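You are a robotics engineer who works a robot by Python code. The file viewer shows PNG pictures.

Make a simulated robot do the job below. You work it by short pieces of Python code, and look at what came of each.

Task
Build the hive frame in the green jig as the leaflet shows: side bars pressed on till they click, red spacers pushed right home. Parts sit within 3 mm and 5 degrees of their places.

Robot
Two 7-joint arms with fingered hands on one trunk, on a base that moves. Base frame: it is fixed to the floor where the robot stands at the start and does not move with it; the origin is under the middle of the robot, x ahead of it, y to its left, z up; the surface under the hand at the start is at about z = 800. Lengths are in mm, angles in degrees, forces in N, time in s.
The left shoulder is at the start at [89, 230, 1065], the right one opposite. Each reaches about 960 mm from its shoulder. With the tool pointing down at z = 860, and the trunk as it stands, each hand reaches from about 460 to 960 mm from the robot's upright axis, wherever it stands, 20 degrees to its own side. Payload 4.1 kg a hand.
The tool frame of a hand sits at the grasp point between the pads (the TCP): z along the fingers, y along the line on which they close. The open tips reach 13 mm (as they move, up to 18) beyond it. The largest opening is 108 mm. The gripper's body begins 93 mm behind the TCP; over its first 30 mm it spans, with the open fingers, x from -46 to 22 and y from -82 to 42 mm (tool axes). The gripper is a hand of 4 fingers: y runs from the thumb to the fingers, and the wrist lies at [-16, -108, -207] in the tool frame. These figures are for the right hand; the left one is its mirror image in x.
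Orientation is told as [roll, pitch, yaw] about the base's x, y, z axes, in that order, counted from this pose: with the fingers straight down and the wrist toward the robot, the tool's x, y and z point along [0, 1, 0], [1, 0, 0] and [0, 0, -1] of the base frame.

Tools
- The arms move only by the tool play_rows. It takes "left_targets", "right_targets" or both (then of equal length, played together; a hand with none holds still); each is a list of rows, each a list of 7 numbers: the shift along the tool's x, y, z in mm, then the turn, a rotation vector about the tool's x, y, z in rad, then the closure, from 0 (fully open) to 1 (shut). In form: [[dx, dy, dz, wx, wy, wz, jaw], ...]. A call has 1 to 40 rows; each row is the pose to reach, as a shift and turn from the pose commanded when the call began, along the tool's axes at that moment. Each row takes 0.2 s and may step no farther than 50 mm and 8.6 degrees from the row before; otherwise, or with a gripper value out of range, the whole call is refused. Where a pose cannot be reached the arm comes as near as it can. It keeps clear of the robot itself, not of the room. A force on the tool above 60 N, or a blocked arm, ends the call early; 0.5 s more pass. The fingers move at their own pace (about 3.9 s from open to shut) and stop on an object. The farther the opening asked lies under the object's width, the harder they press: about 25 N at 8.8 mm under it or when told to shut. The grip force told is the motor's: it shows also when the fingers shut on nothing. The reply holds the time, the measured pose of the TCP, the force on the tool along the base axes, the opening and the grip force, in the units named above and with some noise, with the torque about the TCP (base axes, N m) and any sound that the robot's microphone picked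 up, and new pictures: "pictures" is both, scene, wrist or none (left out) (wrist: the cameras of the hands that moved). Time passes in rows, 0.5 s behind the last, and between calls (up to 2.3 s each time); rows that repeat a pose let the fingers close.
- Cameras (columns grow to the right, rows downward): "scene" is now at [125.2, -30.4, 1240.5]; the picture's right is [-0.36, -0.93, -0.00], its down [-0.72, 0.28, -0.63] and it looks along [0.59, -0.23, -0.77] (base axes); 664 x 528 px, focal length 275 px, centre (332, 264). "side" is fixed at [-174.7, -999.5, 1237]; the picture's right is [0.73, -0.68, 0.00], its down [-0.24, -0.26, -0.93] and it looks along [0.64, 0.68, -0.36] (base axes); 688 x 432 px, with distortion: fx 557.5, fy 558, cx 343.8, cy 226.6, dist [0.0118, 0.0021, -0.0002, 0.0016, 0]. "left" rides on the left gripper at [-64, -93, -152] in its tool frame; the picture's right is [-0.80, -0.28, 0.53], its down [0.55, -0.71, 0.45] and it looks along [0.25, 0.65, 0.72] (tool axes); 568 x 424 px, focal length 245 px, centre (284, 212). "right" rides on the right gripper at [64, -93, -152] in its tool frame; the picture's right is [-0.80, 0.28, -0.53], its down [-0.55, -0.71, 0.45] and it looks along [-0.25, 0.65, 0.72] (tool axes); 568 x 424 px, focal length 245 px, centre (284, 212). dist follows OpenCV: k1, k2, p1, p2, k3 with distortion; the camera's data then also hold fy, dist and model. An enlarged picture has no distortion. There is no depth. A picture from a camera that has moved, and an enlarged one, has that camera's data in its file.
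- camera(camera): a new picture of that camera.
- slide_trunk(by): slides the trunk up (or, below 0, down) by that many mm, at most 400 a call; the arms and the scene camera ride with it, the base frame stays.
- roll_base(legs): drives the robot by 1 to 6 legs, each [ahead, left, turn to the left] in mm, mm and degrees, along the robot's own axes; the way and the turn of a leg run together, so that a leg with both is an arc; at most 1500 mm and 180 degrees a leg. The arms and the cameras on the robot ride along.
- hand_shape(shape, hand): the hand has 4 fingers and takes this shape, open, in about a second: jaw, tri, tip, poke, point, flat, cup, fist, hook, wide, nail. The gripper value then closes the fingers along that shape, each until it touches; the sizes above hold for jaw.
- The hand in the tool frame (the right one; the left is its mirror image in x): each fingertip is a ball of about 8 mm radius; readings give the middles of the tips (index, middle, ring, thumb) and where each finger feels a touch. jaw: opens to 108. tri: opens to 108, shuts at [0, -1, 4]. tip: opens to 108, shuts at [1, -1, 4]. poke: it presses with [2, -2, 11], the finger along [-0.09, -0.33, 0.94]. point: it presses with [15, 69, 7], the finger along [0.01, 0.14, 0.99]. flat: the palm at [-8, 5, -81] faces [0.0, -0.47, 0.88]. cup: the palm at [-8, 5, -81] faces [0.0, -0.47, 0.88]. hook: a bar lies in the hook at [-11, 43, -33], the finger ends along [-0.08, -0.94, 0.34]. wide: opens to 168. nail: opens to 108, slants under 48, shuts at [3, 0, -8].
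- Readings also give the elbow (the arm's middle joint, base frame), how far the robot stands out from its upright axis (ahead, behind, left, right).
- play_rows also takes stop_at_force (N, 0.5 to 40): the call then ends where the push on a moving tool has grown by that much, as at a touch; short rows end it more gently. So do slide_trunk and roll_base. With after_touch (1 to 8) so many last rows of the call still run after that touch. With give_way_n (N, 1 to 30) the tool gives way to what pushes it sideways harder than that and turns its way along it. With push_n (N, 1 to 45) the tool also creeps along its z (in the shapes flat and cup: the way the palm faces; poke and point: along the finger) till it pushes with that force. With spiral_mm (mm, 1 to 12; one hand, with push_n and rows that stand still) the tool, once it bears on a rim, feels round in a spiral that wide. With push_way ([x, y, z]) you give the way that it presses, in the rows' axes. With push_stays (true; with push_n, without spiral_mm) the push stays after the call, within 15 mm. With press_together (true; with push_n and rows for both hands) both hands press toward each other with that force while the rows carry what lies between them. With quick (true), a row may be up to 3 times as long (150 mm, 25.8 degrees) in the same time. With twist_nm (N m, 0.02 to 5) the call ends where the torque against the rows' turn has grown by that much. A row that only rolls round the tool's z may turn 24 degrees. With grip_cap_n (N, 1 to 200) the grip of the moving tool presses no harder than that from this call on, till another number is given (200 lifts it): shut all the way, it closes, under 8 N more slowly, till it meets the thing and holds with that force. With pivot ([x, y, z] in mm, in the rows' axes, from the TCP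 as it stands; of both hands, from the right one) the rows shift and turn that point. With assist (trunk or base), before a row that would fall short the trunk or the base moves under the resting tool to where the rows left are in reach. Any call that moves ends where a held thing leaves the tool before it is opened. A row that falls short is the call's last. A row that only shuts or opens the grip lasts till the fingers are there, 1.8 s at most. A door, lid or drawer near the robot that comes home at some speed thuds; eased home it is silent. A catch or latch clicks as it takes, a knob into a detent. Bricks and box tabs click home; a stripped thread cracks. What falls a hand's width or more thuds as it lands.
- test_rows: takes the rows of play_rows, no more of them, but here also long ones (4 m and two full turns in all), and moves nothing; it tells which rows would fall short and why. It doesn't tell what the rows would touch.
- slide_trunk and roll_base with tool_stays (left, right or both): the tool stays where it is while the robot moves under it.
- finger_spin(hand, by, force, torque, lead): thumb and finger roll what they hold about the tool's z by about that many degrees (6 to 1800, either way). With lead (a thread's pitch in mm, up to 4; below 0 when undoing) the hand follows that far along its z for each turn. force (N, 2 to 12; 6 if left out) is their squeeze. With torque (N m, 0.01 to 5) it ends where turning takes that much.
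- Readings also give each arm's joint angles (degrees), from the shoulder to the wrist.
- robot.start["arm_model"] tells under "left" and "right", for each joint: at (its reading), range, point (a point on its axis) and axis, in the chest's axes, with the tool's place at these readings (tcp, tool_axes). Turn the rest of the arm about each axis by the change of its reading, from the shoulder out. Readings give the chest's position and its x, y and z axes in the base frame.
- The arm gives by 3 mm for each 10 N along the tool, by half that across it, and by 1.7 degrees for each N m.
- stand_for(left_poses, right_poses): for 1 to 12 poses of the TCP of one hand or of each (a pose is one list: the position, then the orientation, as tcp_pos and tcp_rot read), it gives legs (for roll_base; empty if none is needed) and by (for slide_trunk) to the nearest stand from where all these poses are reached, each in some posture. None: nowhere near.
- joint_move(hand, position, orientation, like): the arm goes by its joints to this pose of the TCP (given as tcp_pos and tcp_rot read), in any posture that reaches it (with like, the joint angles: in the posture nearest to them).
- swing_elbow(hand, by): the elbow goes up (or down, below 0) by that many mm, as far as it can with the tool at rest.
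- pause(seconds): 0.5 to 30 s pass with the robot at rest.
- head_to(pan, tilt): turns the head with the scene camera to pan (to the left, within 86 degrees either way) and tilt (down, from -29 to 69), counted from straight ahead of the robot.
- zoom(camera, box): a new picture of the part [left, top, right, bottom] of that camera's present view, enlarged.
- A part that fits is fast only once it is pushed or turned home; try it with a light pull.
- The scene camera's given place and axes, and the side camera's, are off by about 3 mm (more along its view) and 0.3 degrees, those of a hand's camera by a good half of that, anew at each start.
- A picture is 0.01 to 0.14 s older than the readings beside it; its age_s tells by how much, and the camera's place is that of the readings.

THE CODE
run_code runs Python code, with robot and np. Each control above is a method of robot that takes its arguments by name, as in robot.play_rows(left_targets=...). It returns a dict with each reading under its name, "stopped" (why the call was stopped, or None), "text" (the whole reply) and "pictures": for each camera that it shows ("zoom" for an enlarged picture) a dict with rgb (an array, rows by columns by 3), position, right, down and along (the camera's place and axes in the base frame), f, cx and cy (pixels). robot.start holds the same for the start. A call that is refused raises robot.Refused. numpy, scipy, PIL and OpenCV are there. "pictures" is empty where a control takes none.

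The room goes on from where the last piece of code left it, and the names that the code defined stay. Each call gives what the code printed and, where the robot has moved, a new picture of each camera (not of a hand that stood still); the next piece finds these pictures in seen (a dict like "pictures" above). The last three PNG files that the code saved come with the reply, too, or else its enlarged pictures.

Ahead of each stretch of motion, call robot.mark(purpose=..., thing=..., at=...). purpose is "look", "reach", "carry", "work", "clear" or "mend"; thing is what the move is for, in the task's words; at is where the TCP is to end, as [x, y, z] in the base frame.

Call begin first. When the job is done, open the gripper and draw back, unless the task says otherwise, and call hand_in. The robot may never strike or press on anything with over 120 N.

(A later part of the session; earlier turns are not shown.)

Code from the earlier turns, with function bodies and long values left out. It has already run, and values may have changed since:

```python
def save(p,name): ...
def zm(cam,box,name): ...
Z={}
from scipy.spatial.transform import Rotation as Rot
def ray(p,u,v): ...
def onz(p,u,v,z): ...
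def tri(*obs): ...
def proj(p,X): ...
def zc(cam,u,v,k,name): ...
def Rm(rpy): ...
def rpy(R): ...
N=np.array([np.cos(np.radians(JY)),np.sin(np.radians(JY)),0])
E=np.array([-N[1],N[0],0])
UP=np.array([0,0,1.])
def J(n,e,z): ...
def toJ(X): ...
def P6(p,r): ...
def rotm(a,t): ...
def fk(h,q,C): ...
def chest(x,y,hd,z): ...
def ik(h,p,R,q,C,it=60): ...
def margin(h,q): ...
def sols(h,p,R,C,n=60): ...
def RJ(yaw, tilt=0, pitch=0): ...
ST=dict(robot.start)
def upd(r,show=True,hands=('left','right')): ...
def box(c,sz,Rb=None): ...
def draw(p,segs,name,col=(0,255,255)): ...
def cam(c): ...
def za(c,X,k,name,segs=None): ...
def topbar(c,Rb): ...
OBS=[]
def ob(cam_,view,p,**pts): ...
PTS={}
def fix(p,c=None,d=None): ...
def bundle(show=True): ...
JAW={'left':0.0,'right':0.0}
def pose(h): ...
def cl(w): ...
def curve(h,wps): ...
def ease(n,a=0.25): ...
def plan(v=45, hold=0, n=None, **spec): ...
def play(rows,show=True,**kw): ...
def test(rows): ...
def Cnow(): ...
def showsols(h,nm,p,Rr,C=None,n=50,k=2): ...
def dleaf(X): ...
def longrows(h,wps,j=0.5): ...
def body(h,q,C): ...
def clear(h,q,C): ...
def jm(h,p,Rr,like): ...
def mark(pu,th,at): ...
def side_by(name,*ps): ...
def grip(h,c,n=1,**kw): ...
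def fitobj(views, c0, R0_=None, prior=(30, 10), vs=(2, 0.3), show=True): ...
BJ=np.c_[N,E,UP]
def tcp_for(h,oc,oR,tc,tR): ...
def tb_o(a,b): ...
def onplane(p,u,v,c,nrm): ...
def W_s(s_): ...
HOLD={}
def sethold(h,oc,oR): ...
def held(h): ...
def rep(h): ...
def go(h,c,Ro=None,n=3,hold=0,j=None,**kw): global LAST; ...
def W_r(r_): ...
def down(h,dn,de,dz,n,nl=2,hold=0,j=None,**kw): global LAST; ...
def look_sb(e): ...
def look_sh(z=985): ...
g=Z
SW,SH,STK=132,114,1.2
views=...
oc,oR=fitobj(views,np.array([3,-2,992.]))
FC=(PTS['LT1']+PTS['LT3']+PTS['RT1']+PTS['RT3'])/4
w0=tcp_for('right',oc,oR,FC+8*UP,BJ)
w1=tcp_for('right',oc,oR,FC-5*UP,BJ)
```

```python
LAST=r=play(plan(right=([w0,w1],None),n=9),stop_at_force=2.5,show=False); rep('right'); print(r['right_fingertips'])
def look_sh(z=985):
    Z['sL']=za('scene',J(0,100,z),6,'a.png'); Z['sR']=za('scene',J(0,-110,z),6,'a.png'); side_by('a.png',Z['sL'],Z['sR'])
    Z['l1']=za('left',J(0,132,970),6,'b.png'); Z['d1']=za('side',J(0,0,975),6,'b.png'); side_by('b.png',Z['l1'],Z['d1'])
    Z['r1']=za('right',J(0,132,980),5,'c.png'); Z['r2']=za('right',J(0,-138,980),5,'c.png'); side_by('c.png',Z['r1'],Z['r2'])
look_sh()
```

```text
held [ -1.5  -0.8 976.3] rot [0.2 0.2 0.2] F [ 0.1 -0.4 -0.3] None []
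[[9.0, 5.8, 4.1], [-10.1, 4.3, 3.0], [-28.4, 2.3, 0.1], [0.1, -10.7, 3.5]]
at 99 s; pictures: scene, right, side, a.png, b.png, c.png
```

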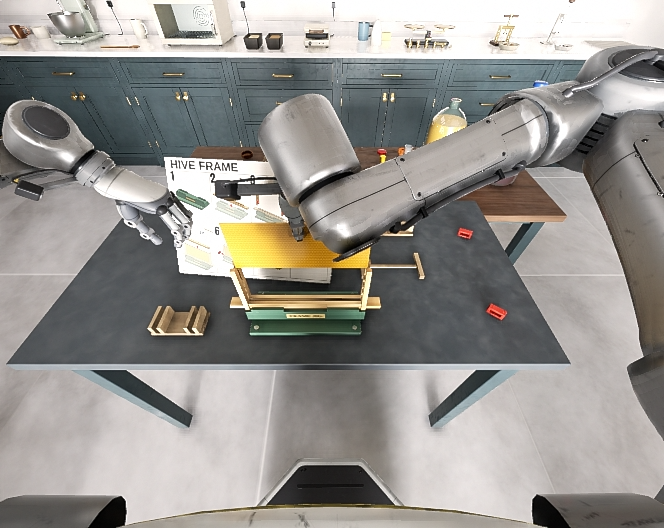

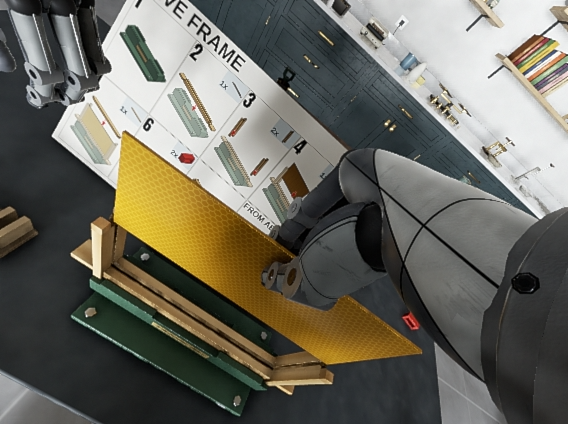

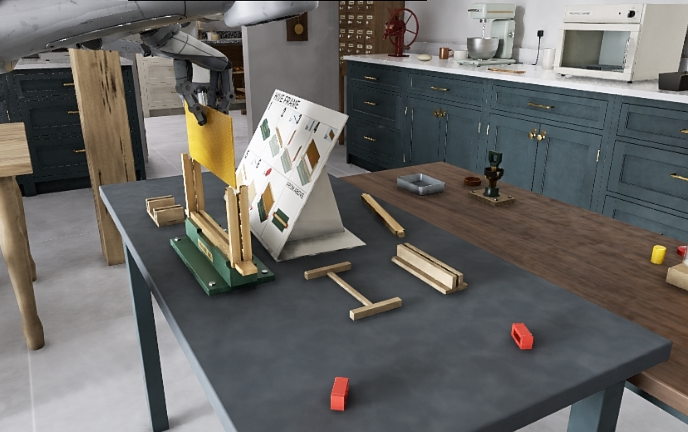

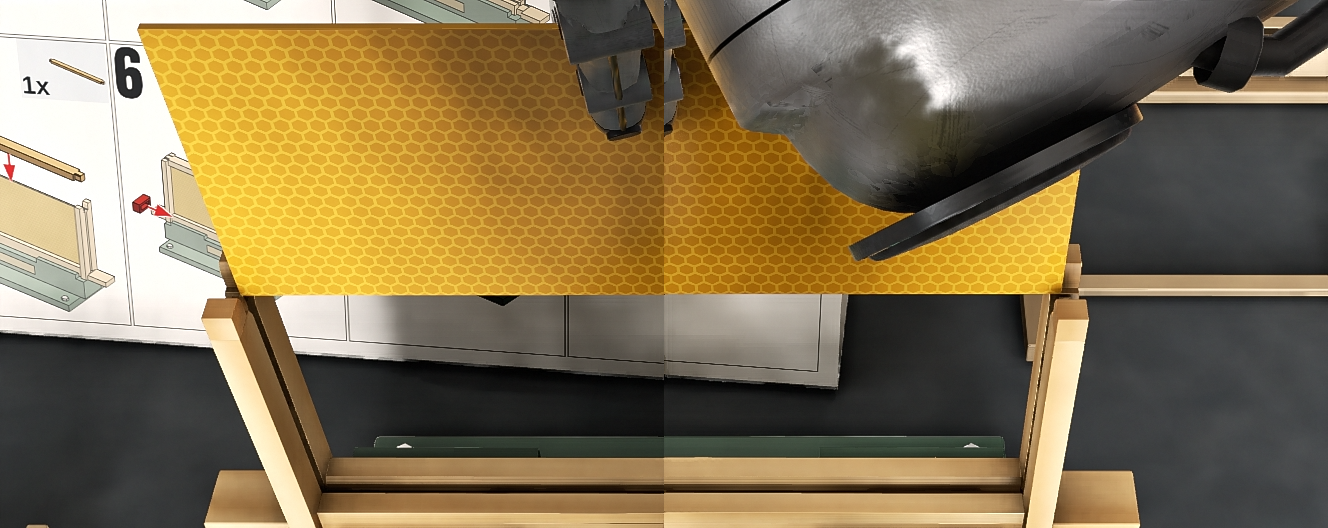

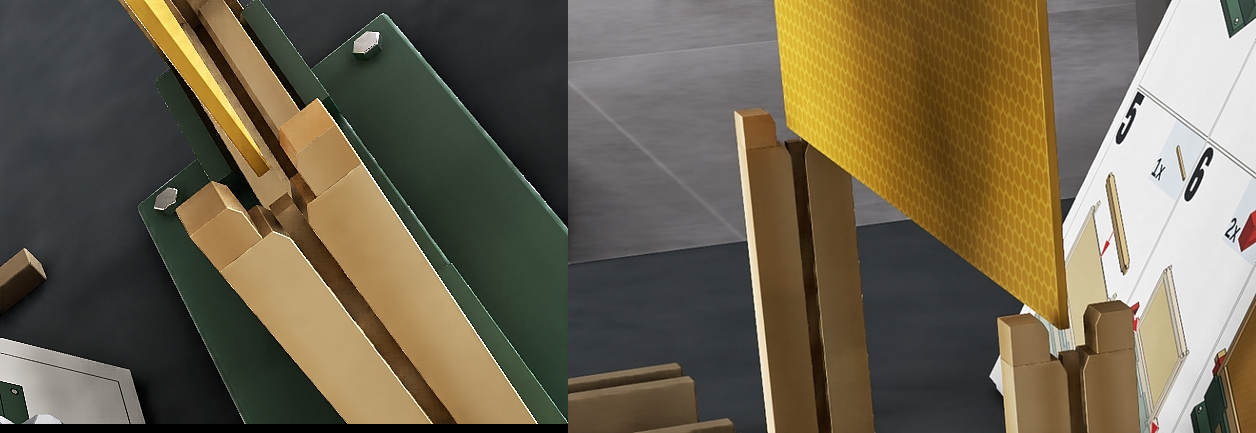

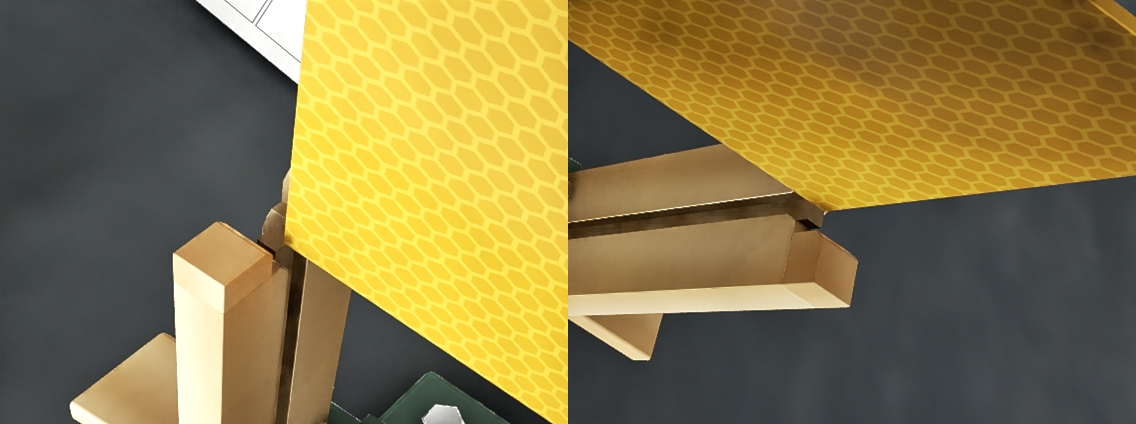

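```python
views=[('scene',[(g['sL'],'w','LT1',(202,319)),(g['sL'],'w','LT2',(232,319)),(g['sR'],'w','RT1',(425,319)),(g['sR'],'w','RT2',(395,319)),
  (g['sL'],'o',(-STK,SW,0),(240,296)),(g['sR'],'o',(-STK,-SW,0),(398,293)),(g['sL'],'o',(-STK,SW,SH),(138,29))]),
('left',[(g['l1'],'w','LT1',(335,124)),(g['l1'],'w','LT2',(317,98)),(g['l1'],'w','LT4',(175,207)),(g['l1'],'w','bNR',(367,41)),(g['l1'],'o',(-STK,SW,0),(270,170)),(g['l1'],'o',(STK,SW,0),(260,177))]),
('right',[(g['r1'],'w','LT1',(173,255)),(g['r1'],'w','LT2',(225,286)),(g['r2'],'w','RT1',(850-568,306)),(g['r2'],'w','RT2',(815-568,283)),(g['r1'],'o',(-STK,SW,0),(285,243)),(g['r2'],'o',(-STK,-SW,0),(825-568,212)),(seen['right'],'o',(-STK,SW,SH),(122,131)),(seen['right'],'o',(-STK,-SW,SH),(422,354))]),
('side',[(g['d1'],'w','LT2',(174,117)),(g['d1'],'w','RT1',(443,326)),(g['d1'],'o',(-STK,SW,0),(786-568,126)),(g['d1'],'o',(-STK,-SW,0),(1058-568,329))])]
oc,oR=fitobj(views,np.array([0,-2,976.])); sethold('right',oc,oR)
print(toJ(oc+oR@[0,SW,0]),toJ(oc+oR@[0,-SW,0]))
```

```text
centre [ -1.21  -2.96 976.11] rot(n,e,z) [-0.14  0.34  0.17] sd [0.15 0.17 0.2  0.08 0.28 0.06] 
 views [-0.02 -0.01  0.12  0.01  0.    0.02  0.77 -0.35  0.11 -0.09 -0.05 -0.01  0.88  0.19  1.13 -0.13 -0.04 -0.06 -0.    0.01  0.01 -0.    0.01  0.  ] 
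 res [[-0.7, -0.3], [-0.2, -0.3], [0.5, -0.2], [0.2, 0.4], [1.3, -0.8], [-1.1, 0.2], [0.0, 0.8], [0.3, -0.1], [-0.2, 0.7], [-0.2, 0.3], [-0.2, 0.2], [0.2, -0.9], [0.2, -0.1], [0.5, -1.2], [-0.4, 1.4], [0.9, -0.0], [-0.3, 0.3], [-0.3, -0.4], [-0.3, 0.0], [0.7, 1.0], [-0.7, -1.1], [0.5, 0.1], [-1.1, 0.5], [1.3, 0.3], [-0.4, -0.7]]
[ -1.6 129.  975.8] [  -0.8 -135.   976.4]
at 99 s; pictures: none, as the robot has not moved
```

```python
mark('work','foundation sheet',J(3,-5,949))
p,Rr=pose('right')
zs=list(np.arange(2,15,2))+[17,21]+list(np.arange(26,101,5))
rows=[list(((0.9*N+0.3*E)*min(1,(i+1)/2)-UP*z)@Rr)+[0,0,0,1.0] for i,z in enumerate(zs)]
LAST=r=play({'right_targets':rows},stop_at_force=2.5); rep('right'); print(r['right_fingertips'])
look_sh(915)
```

```text
t 103.9 stopped: None
  right J [  2.3  -3.8 974.5] rot [1.8, -3.3, -7.2] F(n,e,z) [-0.2 -0.4 -1.4] M [0.02, 0.01, -0.03] w 0.7 gf 7.8 q [ 87.  33. -87. 134.  44. -94. 116.]
  * right_touch [[9.2, -0.9, 3.7], [-9.5, -2.7, 3.1], [-27.1, -6.0, 0.9], [0.2, -5.0, 3.1]]
  * right joints allow a turn about the tool's z of [60.0, -80.0]
   held [ -1.2  -3.2 879.1] rot [-0.1  0.3  0.2] F [-0.2 -0.4 -1.4] None []
[[9.0, 5.8, 4.1], [-10.1, 4.3, 3.0], [-28.3, 1.8, -0.1], [0.9, -11.0, 2.1]]
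at 104 s; pictures: scene, right, side, a.png, b.png, c.png
```

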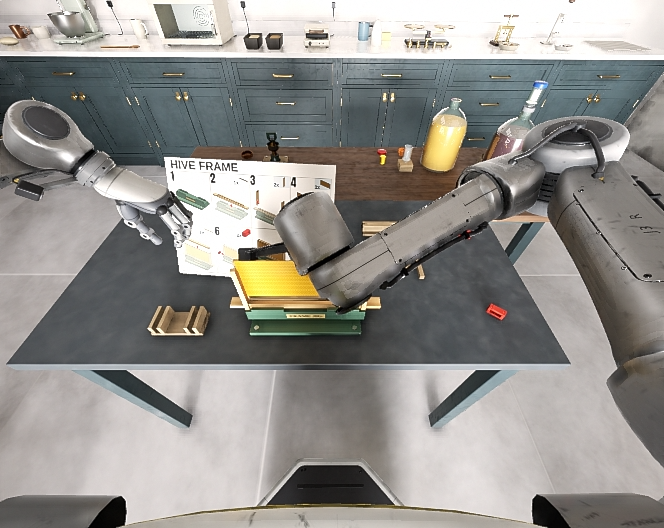

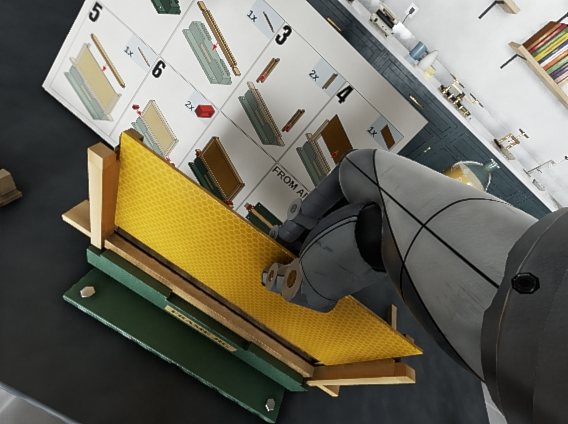

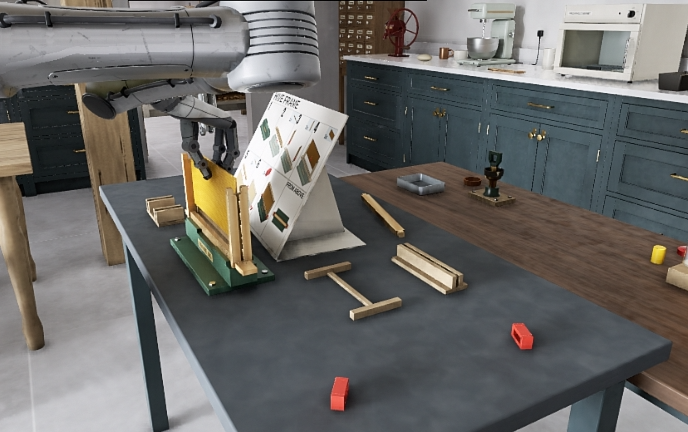

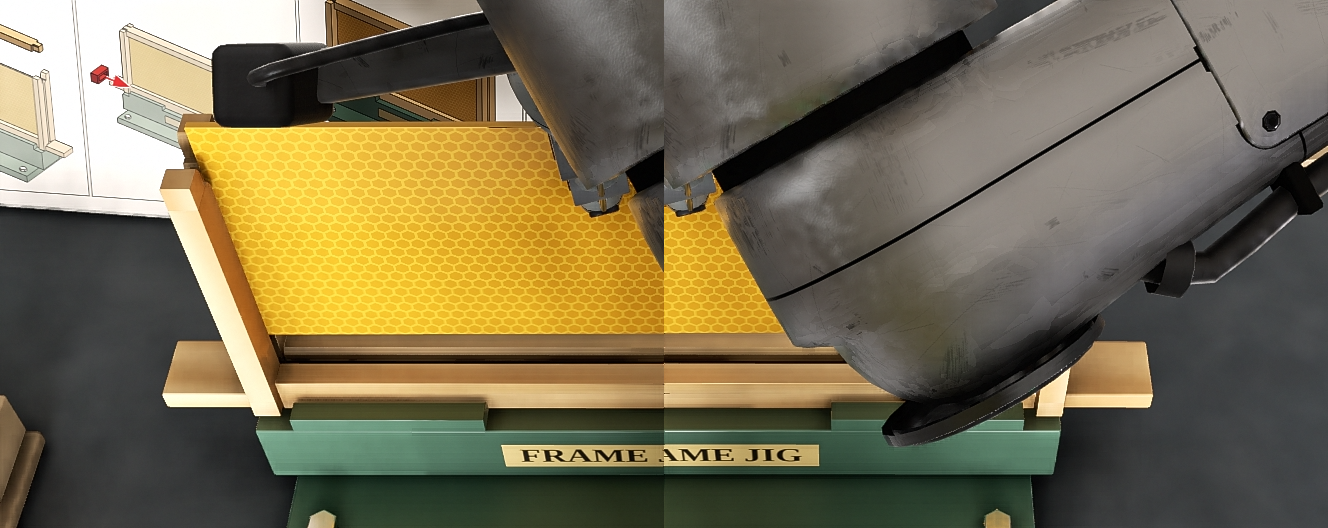

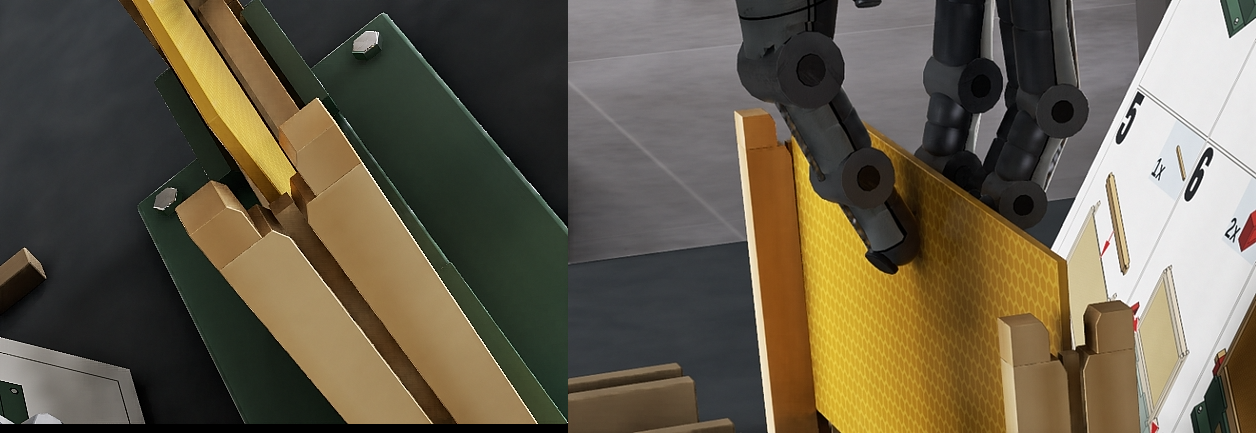

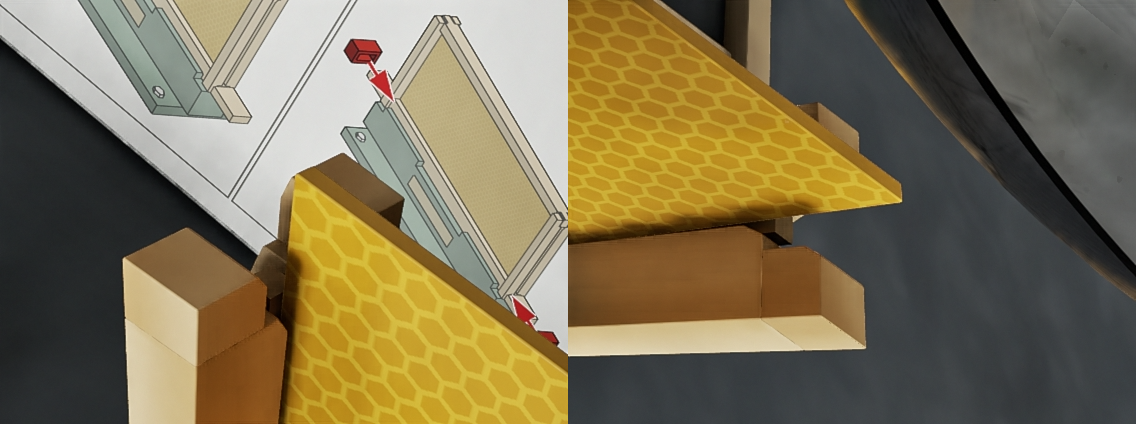

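```python
r=down('right',0.6,0.3,-28,12,stop_at_force=3.5); print(r['right_moment'])
look_sh(915)
```

```text
held [ -0.9  -2.8 854.9] rot [-0.1  0.3  0.2] F [-1.3 -0.1  1.1] stopped in row 12 (right  []
[0.01, 0.02, -0.06]
at 107 s; pictures: scene, right, side, a.png, b.png, c.png
```

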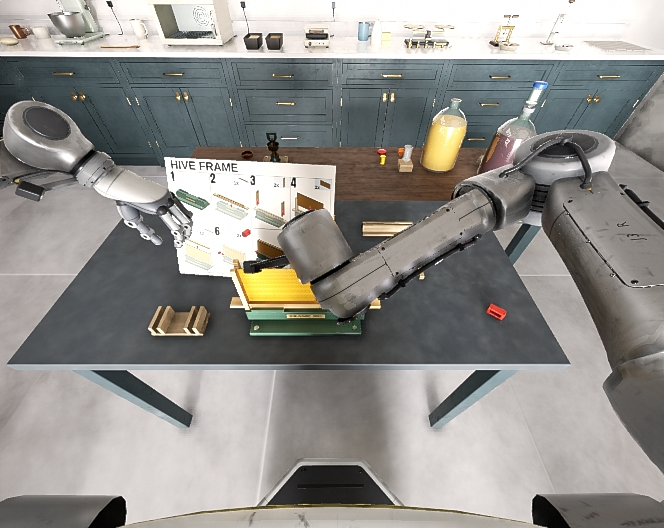

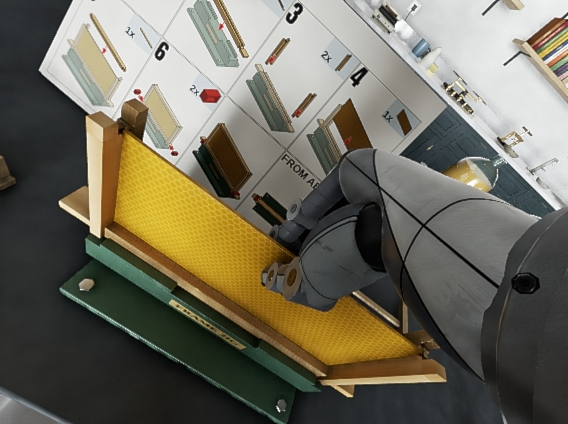

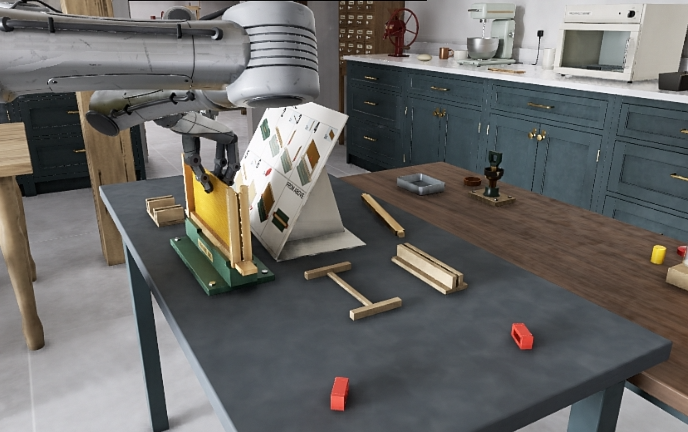

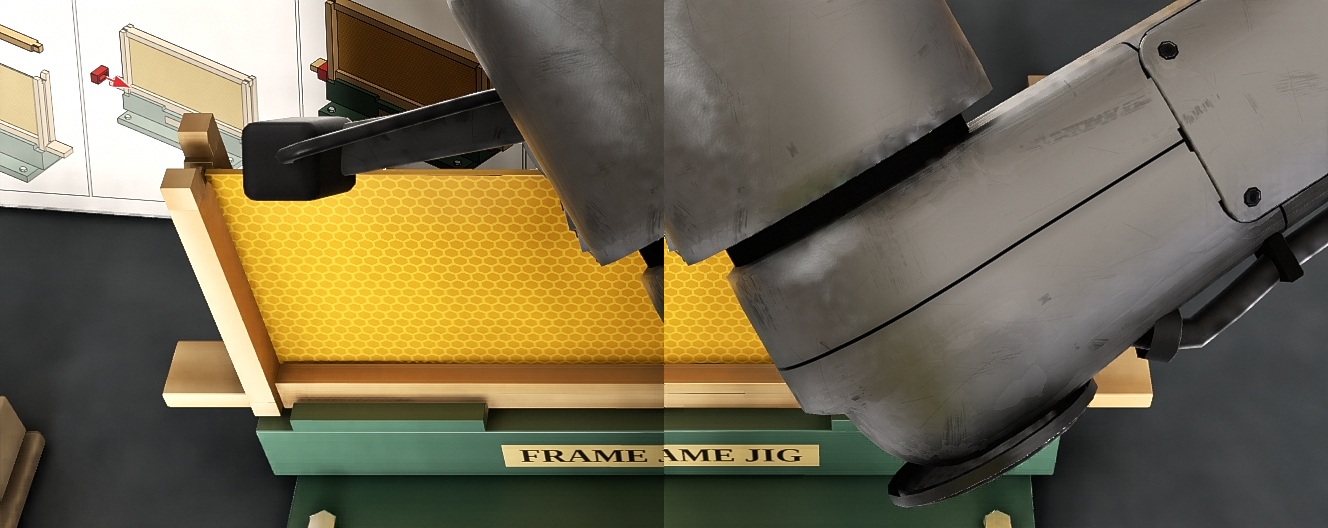

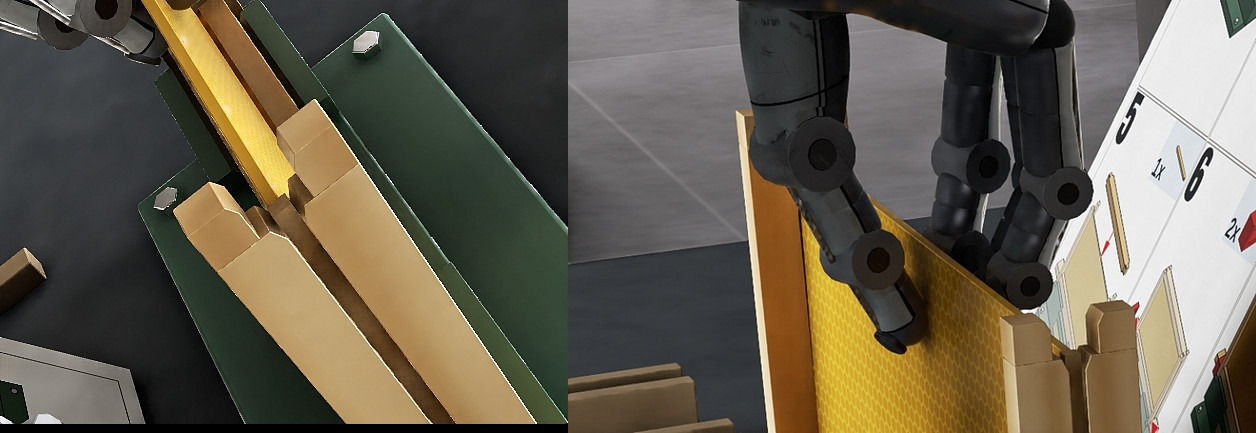

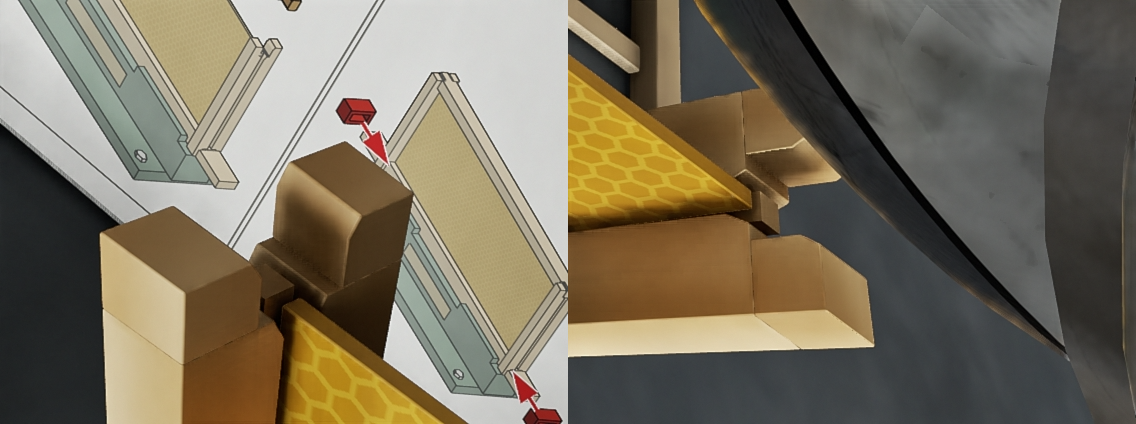

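```python
bbB=J(374.8,-63,805); bbA=J(441.3,186.3,805); bbC=(bbA+bbB)/2; bbD=(bbA-bbB)/np.linalg.norm(bbA-bbB)
print(toJ(J(0,0,0)+RJ(0,30)@[-16,-108,-207]))
C0_=Cnow()
for fw in (70,110):
  C=(C0_[0]+fw*N,C0_[1])
  for tilt,skew in ((30,0),(30,15),(35,10),(25,20),(20,25),(40,0)):
    s=[q for q in sols('right',bbB+12*bbD+7*UP,RJ(-15+skew,tilt),C,70) if q[5]<0 and q[2]<0 and margin('right',q)>10]
    o=sorted([(round(fk('right',q,C)[2][3][2]),round(clear('right',q,C)),round(margin('right',q))) for q in s])
    print(fw,tilt,skew,o[::max(1,len(o)//6)], s[0].round() if s else '')
  for e in (-160,-200):
    s=[q for q in sols('right',J(385,e,812),RJ(0),C,70) if q[5]<0 and q[2]<0 and margin('right',q)>10]
    o=sorted([(round(fk('right',q,C)[2][3][2]),round(clear('right',q,C)),round(margin('right',q))) for q in s]); print(' mid',e,o[::max(1,len(o)//6)])
```

```text
[-108.  -117.4  171.3]
70 30 0 [(923, -31, 20), (925, -32, 15), (929, -29, 27), (954, -21, 36), (963, -19, 38), (1091, 20, 51), (1102, 24, 48), (1104, 25, 47), (1134, 27, 37), (1144, 27, 33), (1179, 27, 15)] [ 71.  28. -93.  72.  30. -37. 121.]
70 30 15 [(941, -1, 17), (1000, 14, 44), (1022, 19, 47), (1025, 20, 48), (1059, 29, 51), (1135, 49, 39), (1148, 49, 33), (1149, 49, 32), (1155, 49, 29)] [ 65.  28. -78.  68.  46. -32.  83.]
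70 35 10 [(926, 2, 21), (937, 6, 31), (940, 7, 33), (985, 18, 44), (1000, 22, 46), (1064, 44, 52), (1134, 49, 27)] [ 68.  30. -89.  69.  36. -24. 107.]
70 25 20 [(962, -1, 31), (1000, 6, 42), (1007, 7, 43), (1046, 15, 48), (1056, 17, 49), (1111, 31, 51), (1113, 32, 51), (1175, 49, 21), (1175, 49, 22)] [ 74.  28. -94.  67.  54. -25.  84.]
70 20 25 [(969, -5, 30), (972, -5, 31), (991, -2, 37), (1028, 3, 44), (1037, 4, 45), (1090, 14, 49), (1106, 17, 50), (1144, 27, 43), (1156, 32, 37), (1161, 34, 35), (1180, 46, 25)] [ 73.  27. -89.  65.  60. -30.  69.]
70 40 0 [(910, -12, 15), (911, -12, 15), (912, -8, 26), (926, -1, 34), (1010, 30, 50), (1038, 41, 52), (1043, 43, 50)] [ 61.  29. -80.  71.  21. -32. 120.]
 mid -160 [(953, 9, 24), (966, 13, 34), (971, 14, 36), (1014, 22, 46), (1148, 49, 46)]
 mid -200 [(949, 43, 30), (958, 46, 36), (982, 51, 43), (1045, 64, 54), (1084, 72, 57), (1119, 79, 57), (1184, 82, 34)]
110 30 0 [(896, -30, 22), (909, -26, 31), (935, -18, 39), (979, -6, 47), (1009, 3, 50), (1035, 10, 53), (1084, 25, 48), (1143, 27, 30)] [ 63.  31. -82.  82.  24. -47. 116.]
110 30 15 [(906, 0, 21), (925, 6, 35), (956, 13, 43), (971, 16, 46), (1029, 31, 53), (1090, 49, 57), (1126, 49, 45), (1200, 49, 17)] [ 68.  34. -90.  79.  35. -29. 105.]
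110 35 10 [(898, 4, 26), (899, 4, 26), (919, 10, 36), (1032, 43, 55), (1050, 49, 56), (1080, 49, 54), (1093, 49, 49), (1146, 49, 19), (1200, 49, 15)] [ 61.  33. -81.  80.  29. -33. 106.]
110 25 20 [(931, 1, 33), (935, 2, 35), (959, 7, 41), (976, 10, 44), (1032, 22, 52), (1086, 36, 55), (1109, 44, 53), (1112, 45, 52), (1180, 49, 27)] [ 68.  32. -86.  78.  43. -33.  88.]
110 20 25 [(928, -5, 26), (978, 3, 43), (982, 3, 43), (1003, 7, 47), (1025, 11, 49), (1075, 22, 54), (1138, 40, 46), (1156, 47, 40), (1164, 48, 37)] [ 66.  31. -80.  77.  47. -38.  74.]
110 40 0 [(887, -12, 11), (892, -4, 31), (950, 17, 46), (988, 30, 52), (1034, 45, 46), (1046, 45, 42), (1066, 44, 35), (1198, 44, 13)] [ 52.  29. -68.  81.  17. -41. 112.]
 mid -160 [(920, 9, 24), (970, 20, 42), (983, 23, 44), (1014, 29, 47), (1018, 30, 48), (1030, 32, 49), (1084, 42, 56)]
 mid -200 [(926, 46, 35), (934, 48, 39), (941, 49, 40), (949, 51, 41), (972, 56, 44), (1009, 64, 48), (1018, 66, 49), (1059, 74, 54), (1119, 82, 58), (1182, 82, 38), (1209, 82, 28)]
at 107 s; pictures: none, as the robot has not moved
```

```python
mark('clear','foundation sheet',J(3,-5,1000))
r=grip('right',cl(26),show=False); HOLD.pop('right')
p,Rr=pose('right')
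rows=plan(right=([(p+[0,0,20],Rr),(p+[0,0,48],Rr),(J(60,-110,1025),RJ(3,8)),(J(200,-230,960),RJ(0,25))],None),v=32)
t=test(rows)
if 'short' not in t['text']:
    r=play(rows)
    mark('reach','bottom bar',bbB+12*bbD+7*UP)
    r=upd(robot.hand_shape(shape='tip',hand='right'),False); JAW['right']=0.0
    r=upd(robot.roll_base(legs=[[100,0,0]]))
    print(r['right_fingertips'],toJ(r['right_elbow']))
    Z['h']=za('side',pose('right')[0]+[0,0,30],3.5,'a.png')
    Z['h2']=za('scene',pose('right')[0]+[0,0,30],5,'b.png')
```

```text
tips [[9.2, 20.7, 5.0], [-9.1, 21.3, 4.3], [-27.7, 20.8, 0.2], [-1.2, -21.4, 2.9]]
15 rows: every row is in reach
right fingertips at the last pose, as now bent (base frame): [[476.0, -397.0, 959.0], [472.0, -414.0, 952.0], [468.0, -431.0, 948.0], [432.0, -396.0, 957.0]]
t 112.2 stopped: None
  right J [ 200.5 -232.   959.4] rot [24.7, 0.0, -13.3] F(n,e,z) [ 0.2 -0.3  0.9] M [0.0, -0.01, -0.01] w 25.3 gf 0.1 q [ 68.  65. -76. 112.  52. -43.  86.]
  * right joints allow a turn about the tool's z of [160.0, -30.0]
t 114.8 stopped: None
  left J [ 151.9  276.6 1000.9] rot [-0.2, 0.0, -103.4] F(n,e,z) [-0.1  0.6  0.6] M [0.01, 0.0, 0.0] w 31.1 gf 0.1 q [ 59.  82. -62.  89. -50.  72. 102.]
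  right J [ 301.6 -231.3  957.9] rot [24.7, 0.1, -13.3] F(n,e,z) [-0.1 -1.   0.2] M [-0.01, -0.05, -0.01] w 100.6 gf 0.0 q [ 68.  65. -76. 112.  52. -43.  86.]
[[0.5, 60.7, 3.0], [-10.0, -3.4, -51.4], [-27.0, -7.9, -60.4], [-6.9, -61.5, 1.9]] [ -49.2 -577.3 1181.8]
at 115 s; pictures: scene, right, left, side, a.png, b.png
```

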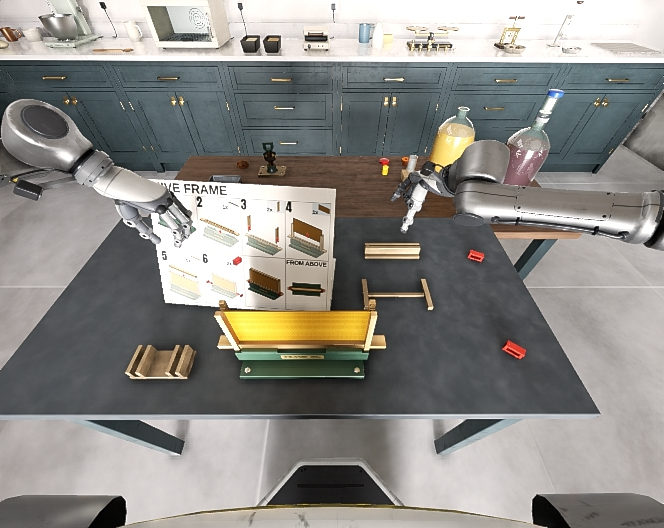

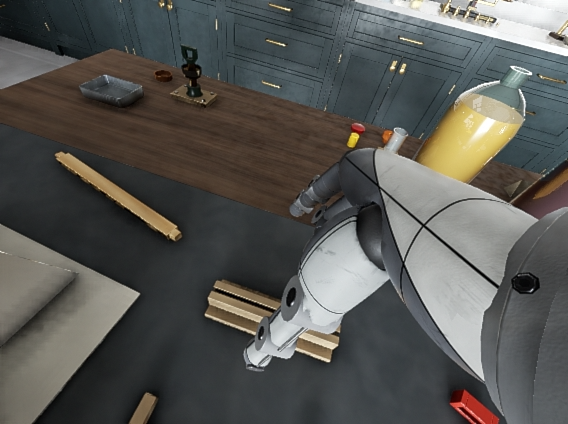

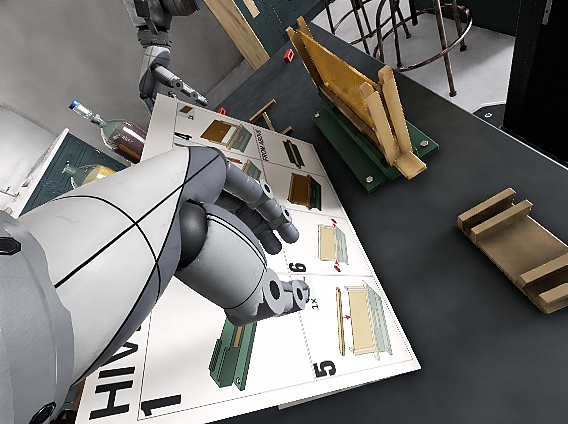

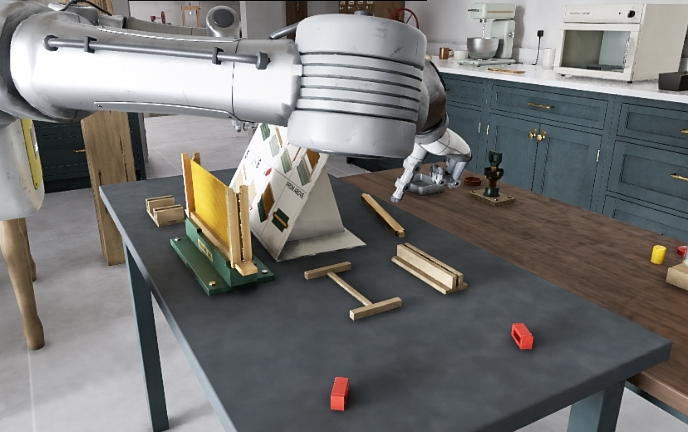

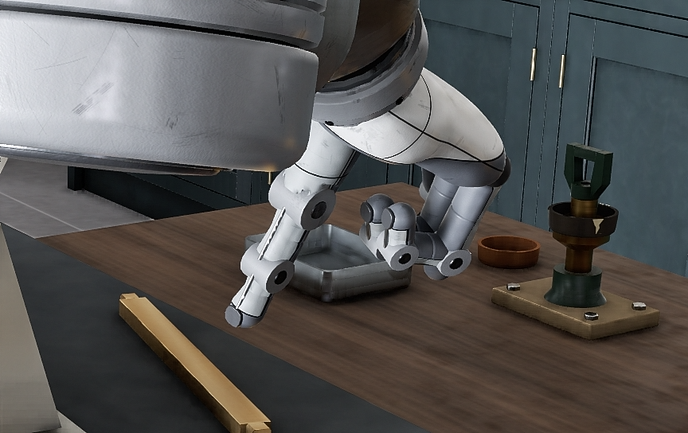

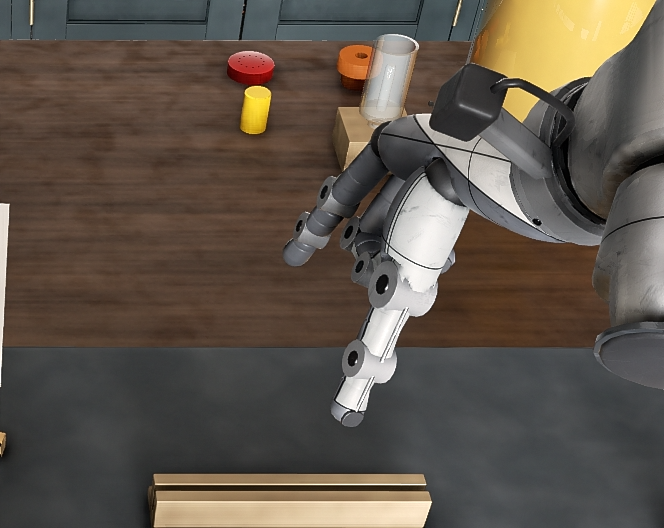

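```python
p,Rr=pose('right')
for uv,x in (((457,263),-38),((440,280),-36),((405,258),-35)): print((onplane(fix(Z['h']),*uv,p+x*Rr[:,0],Rr[:,0])-p)@Rr)
Z['r1']=za('right',bbC-20*bbD,3.4,'a.png'); Z['d1']=za('side',bbC,6,'b.png')
pr=fix(seen['right'],'right')
print('foot',toJ(onz(pr,140,293,802)),'strut',toJ(onz(pr,78,274,802)),'holder',toJ(onz(pr,217,280,806)),toJ(onz(pr,205,315,800)),'edge',toJ(onz(pr,230,196,800)))
def botbar(c,Rb): return box(c+Rb@[0,0,5.5],[20,258,11],Rb)+box(c+Rb@[0,0,5.5],[13,280,11],Rb)
BB=botbar(bbC-5.2*UP,rotm([0,0,1],np.radians(-14.95))@BJ)
draw(fix(Z['r1']),BB,'a.png'); draw(fix(Z['d1']),BB,'b.png')
gp=bbB+14*bbD; gp[2]=812.5
rows=plan(right=([(J(365,-130,890),RJ(-2,30)),(gp+[0,0,22],RJ(-3,30))],cl(46)),v=24); t=test(rows)
q=np.array(ST['right_joint angles']); C=Cnow()
for row in rows['right_targets']:
    q,e=ik('right',p+Rr@row[:3],Rr@Rot.from_rotvec(row[3:6]).as_matrix(),q,C); print(round(clear('right',q,C)),end=' ')
print(q,toJ(fk('right',q,C)[2][3]))
```

```text
[-38.   29.9 -34.2]
[-36.   26.  -22.8]
[-35.   -1.9 -40.5]
foot [283.7 -74.8 802. ] strut [279.2   8.6 802. ] holder [ 330.5 -155.6  806. ] [ 286.5 -161.1  800. ] edge [ 482.7 -104.4  800. ]
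13 rows: every row is in reach
right fingertips at the last pose, as now bent (base frame): [[728.0, -283.0, 833.0], [655.0, -298.0, 875.0], [646.0, -316.0, 874.0], [609.0, -254.0, 830.0]]
143 131 114 97 81 66 53 42 34 31 33 28 25 [ 63.7  31.8 -76.7  80.   36.7 -39.6  94.8] [  34.1 -408.  1059. ]
at 118 s; pictures: scene, side, a.png, b.png
```

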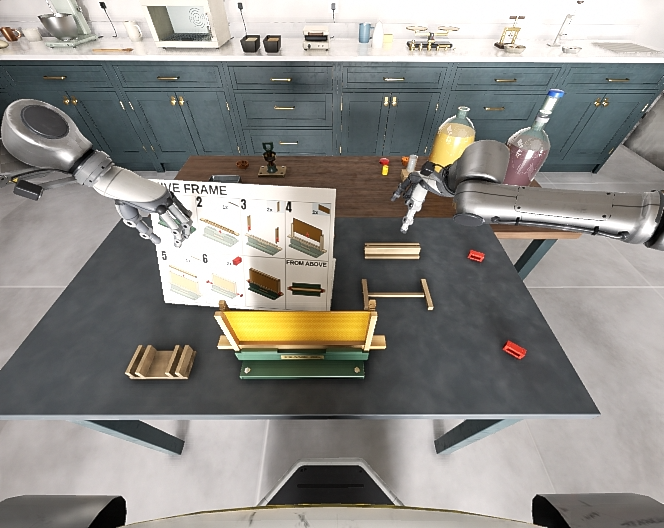

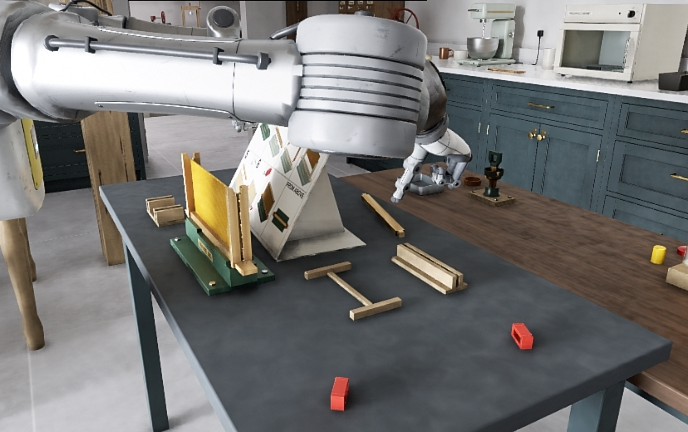

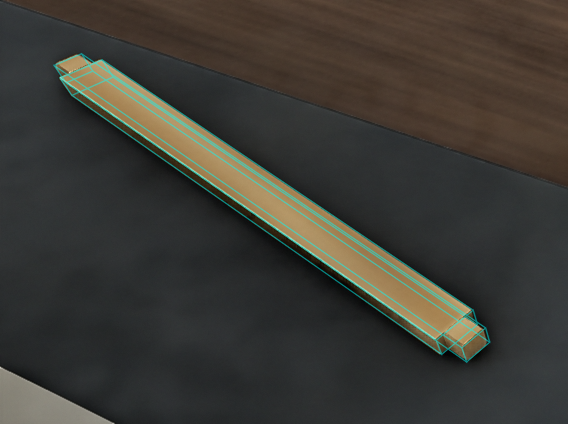

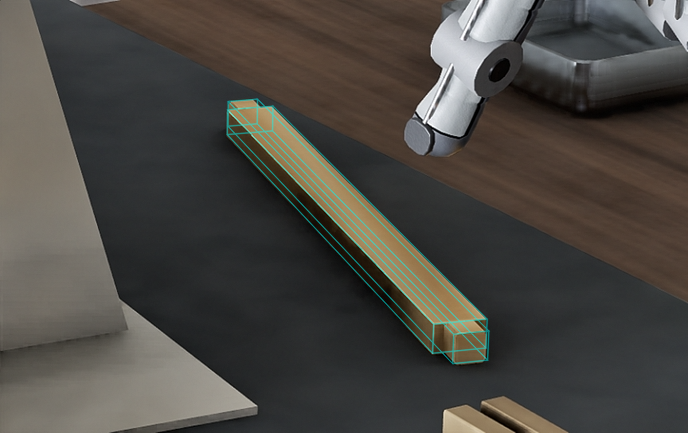

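```python
RG=RJ(-1,37)
def simclear(h,rows):
    p,Rr=pose(h); q=np.array(ST[h+'_joint angles']); C=Cnow(); o=[]
    for row in rows[h+'_targets']:
        q,e=ik(h,p+Rr@row[:3],Rr@Rot.from_rotvec(row[3:6]).as_matrix(),q,C); o.append(round(clear(h,q,C)))
    print(o,q.round()); return min(o)
rows=plan(right=([(J(365,-140,885),RJ(0,35)),(gp+[0,0,20],RG)],cl(46)),v=22); t=test(rows); c=simclear('right',rows)
if 'short' not in t['text'] and c>35:
    r=play(rows); print(r['right_fingertips'],toJ(r['right_elbow']),clear('right',np.array(r['right_joint angles']),Cnow()))
    Z['r1']=za('right',gp,2.5,'a.png'); draw(fix(Z['r1']),BB,'a.png'); Z['d1']=za('side',gp+[0,0,15],6,'b.png')
```

```text
14 rows: every row is in reach
right fingertips at the last pose, as now bent (base frame): [[728.0, -280.0, 832.0], [655.0, -303.0, 869.0], [646.0, -320.0, 866.0], [609.0, -256.0, 828.0]]
[144, 136, 124, 112, 100, 90, 81, 73, 63, 54, 48, 44, 43, 43] [ 60.  32. -74.  79.  39. -32.  92.]
t 123.3 stopped: None
  right J [377.8 -49.6 834.8] rot [36.7, -0.2, -14.4] F(n,e,z) [0.  0.4 0.2] M [0.01, 0.03, -0.01] w 44.6 gf 0.1 q [ 60.  33. -73.  80.  38. -33.  92.]
  * right joints allow a turn about the tool's z of [90.0, -70.0]
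[[0.1, 30.4, 5.0], [-10.0, -3.4, -51.4], [-26.5, -8.5, -59.2], [-3.5, -30.4, 3.0]] [  19.3 -420.5 1041.9] 36.2188596570691
at 123 s; pictures: scene, right, side, a.png, b.png
```

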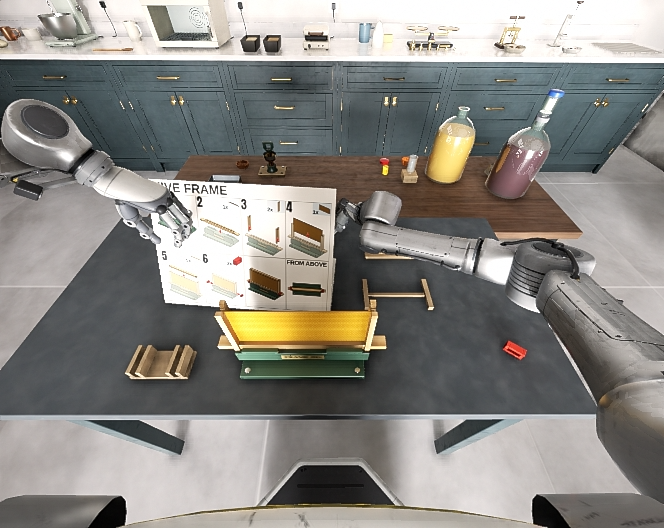

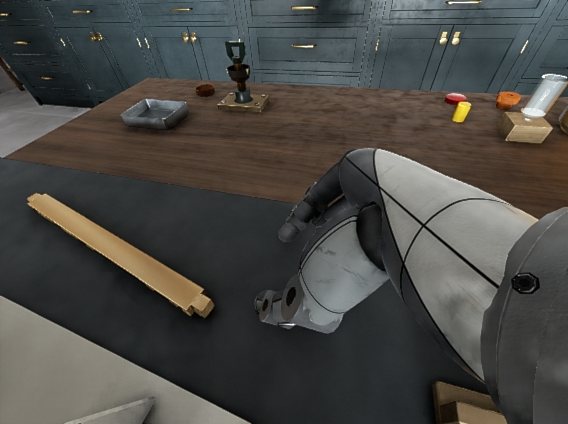

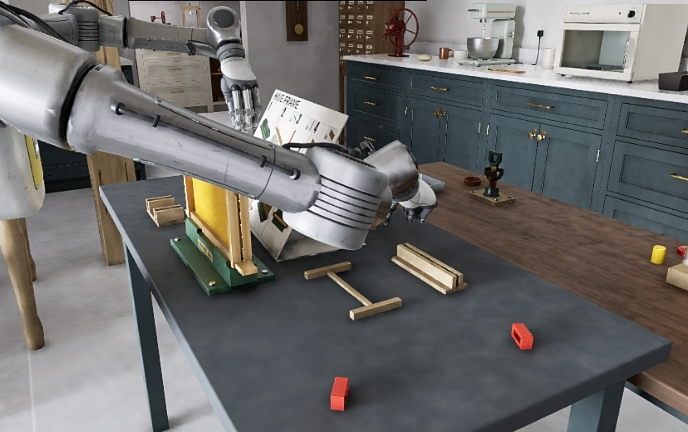

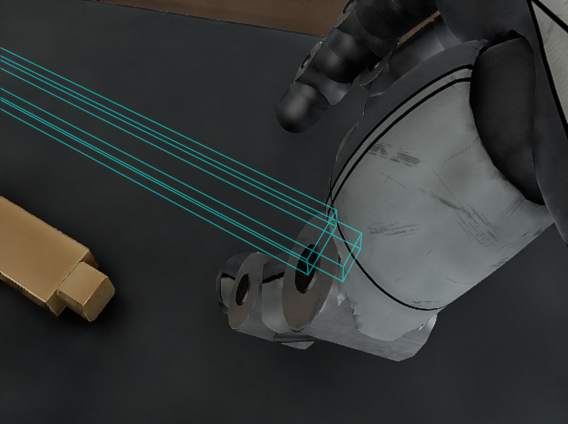

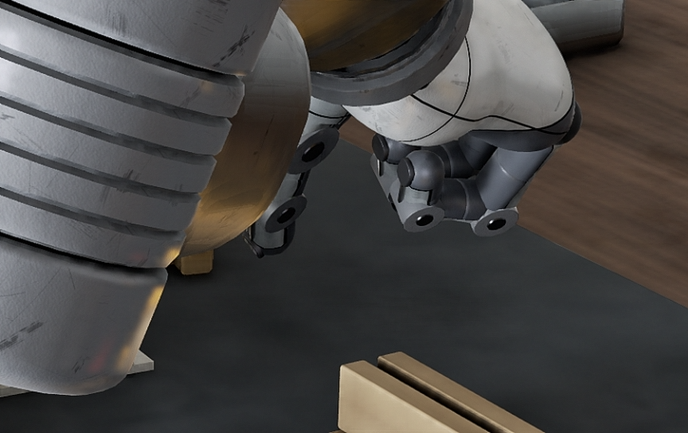

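```python
print(r['text'][-900:]); print(r.get('heard'))
Z['r1']=zc('right',198,300,6,'a.png'); Z['r2']=zc('right',45,205,6,'a.png'); side_by('a.png',Z['r1'],Z['r2'])
Z['r3']=zc('right',140,370,2,'b.png')
Z['j3']=za('scene',J(0,-3,890),3.5,'c.png')
pr=fix(cam('right'),'right')
print([toJ(onz(pr,u,v,810.8)) for u,v in [(203,290),(186,308),(46,194),(33,204)]],toJ(onz(fix(Z['d1']),197,273,800)))
```

```text
.8, 4.3], [27.0, 23.3, 0.1], [1.7, -22.9, 3.1]]
left_joint angles: [58.8, 81.7, -61.8, 89.0, -50.6, 72.3, 102.2]
left_elbow: [293.1, 405.7, 1209.0]
right_tcp_pos: [668.3, -266.4, 834.8]
right_tcp_rot: [36.7, -0.2, -14.4]
right_force: [0.1, 0.4, 0.2]
right_moment: [0.01, 0.03, -0.01]
right_grip_width: 44.6
right_grip_force: 0.1
right_shape: tip
right_fingertips: [[0.1, 30.4, 5.0], [-10.0, -3.4, -51.4], [-26.5, -8.5, -59.2], [-3.5, -30.4, 3.0]]
right_joint angles: [59.8, 32.6, -72.8, 80.0, 37.6, -33.0, 91.8]
right_elbow: [233.4, -543.8, 1041.9]
right joints allow a turn about the tool's z of: [90.0, -70.0]
trunk travel left (down, up): [-689.0, 251.0]
robot x, y, heading: [-93.5, -98.2, -13.4]
stands out: [833.0, 289.0, 651.0, 429.0]
chest position: [-86.9, -97.0, 1182.9]
chest axes: [[0.9729, -0.2313, -0.0045], [0.2313, 0.9729, -0.0015], [0.0047, 0.0004, 1.0]]
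head pan, tilt: [-0.1, 48.1]
None
[array([350.2,   9.4, 810.8]), array([333.6,  15.1, 810.8]), array([414.8, 256.5, 810.8]), array([397.4, 255.7, 810.8])] [342.7  -9.3 800. ]
at 123 s; pictures: a.png, b.png, c.png
```

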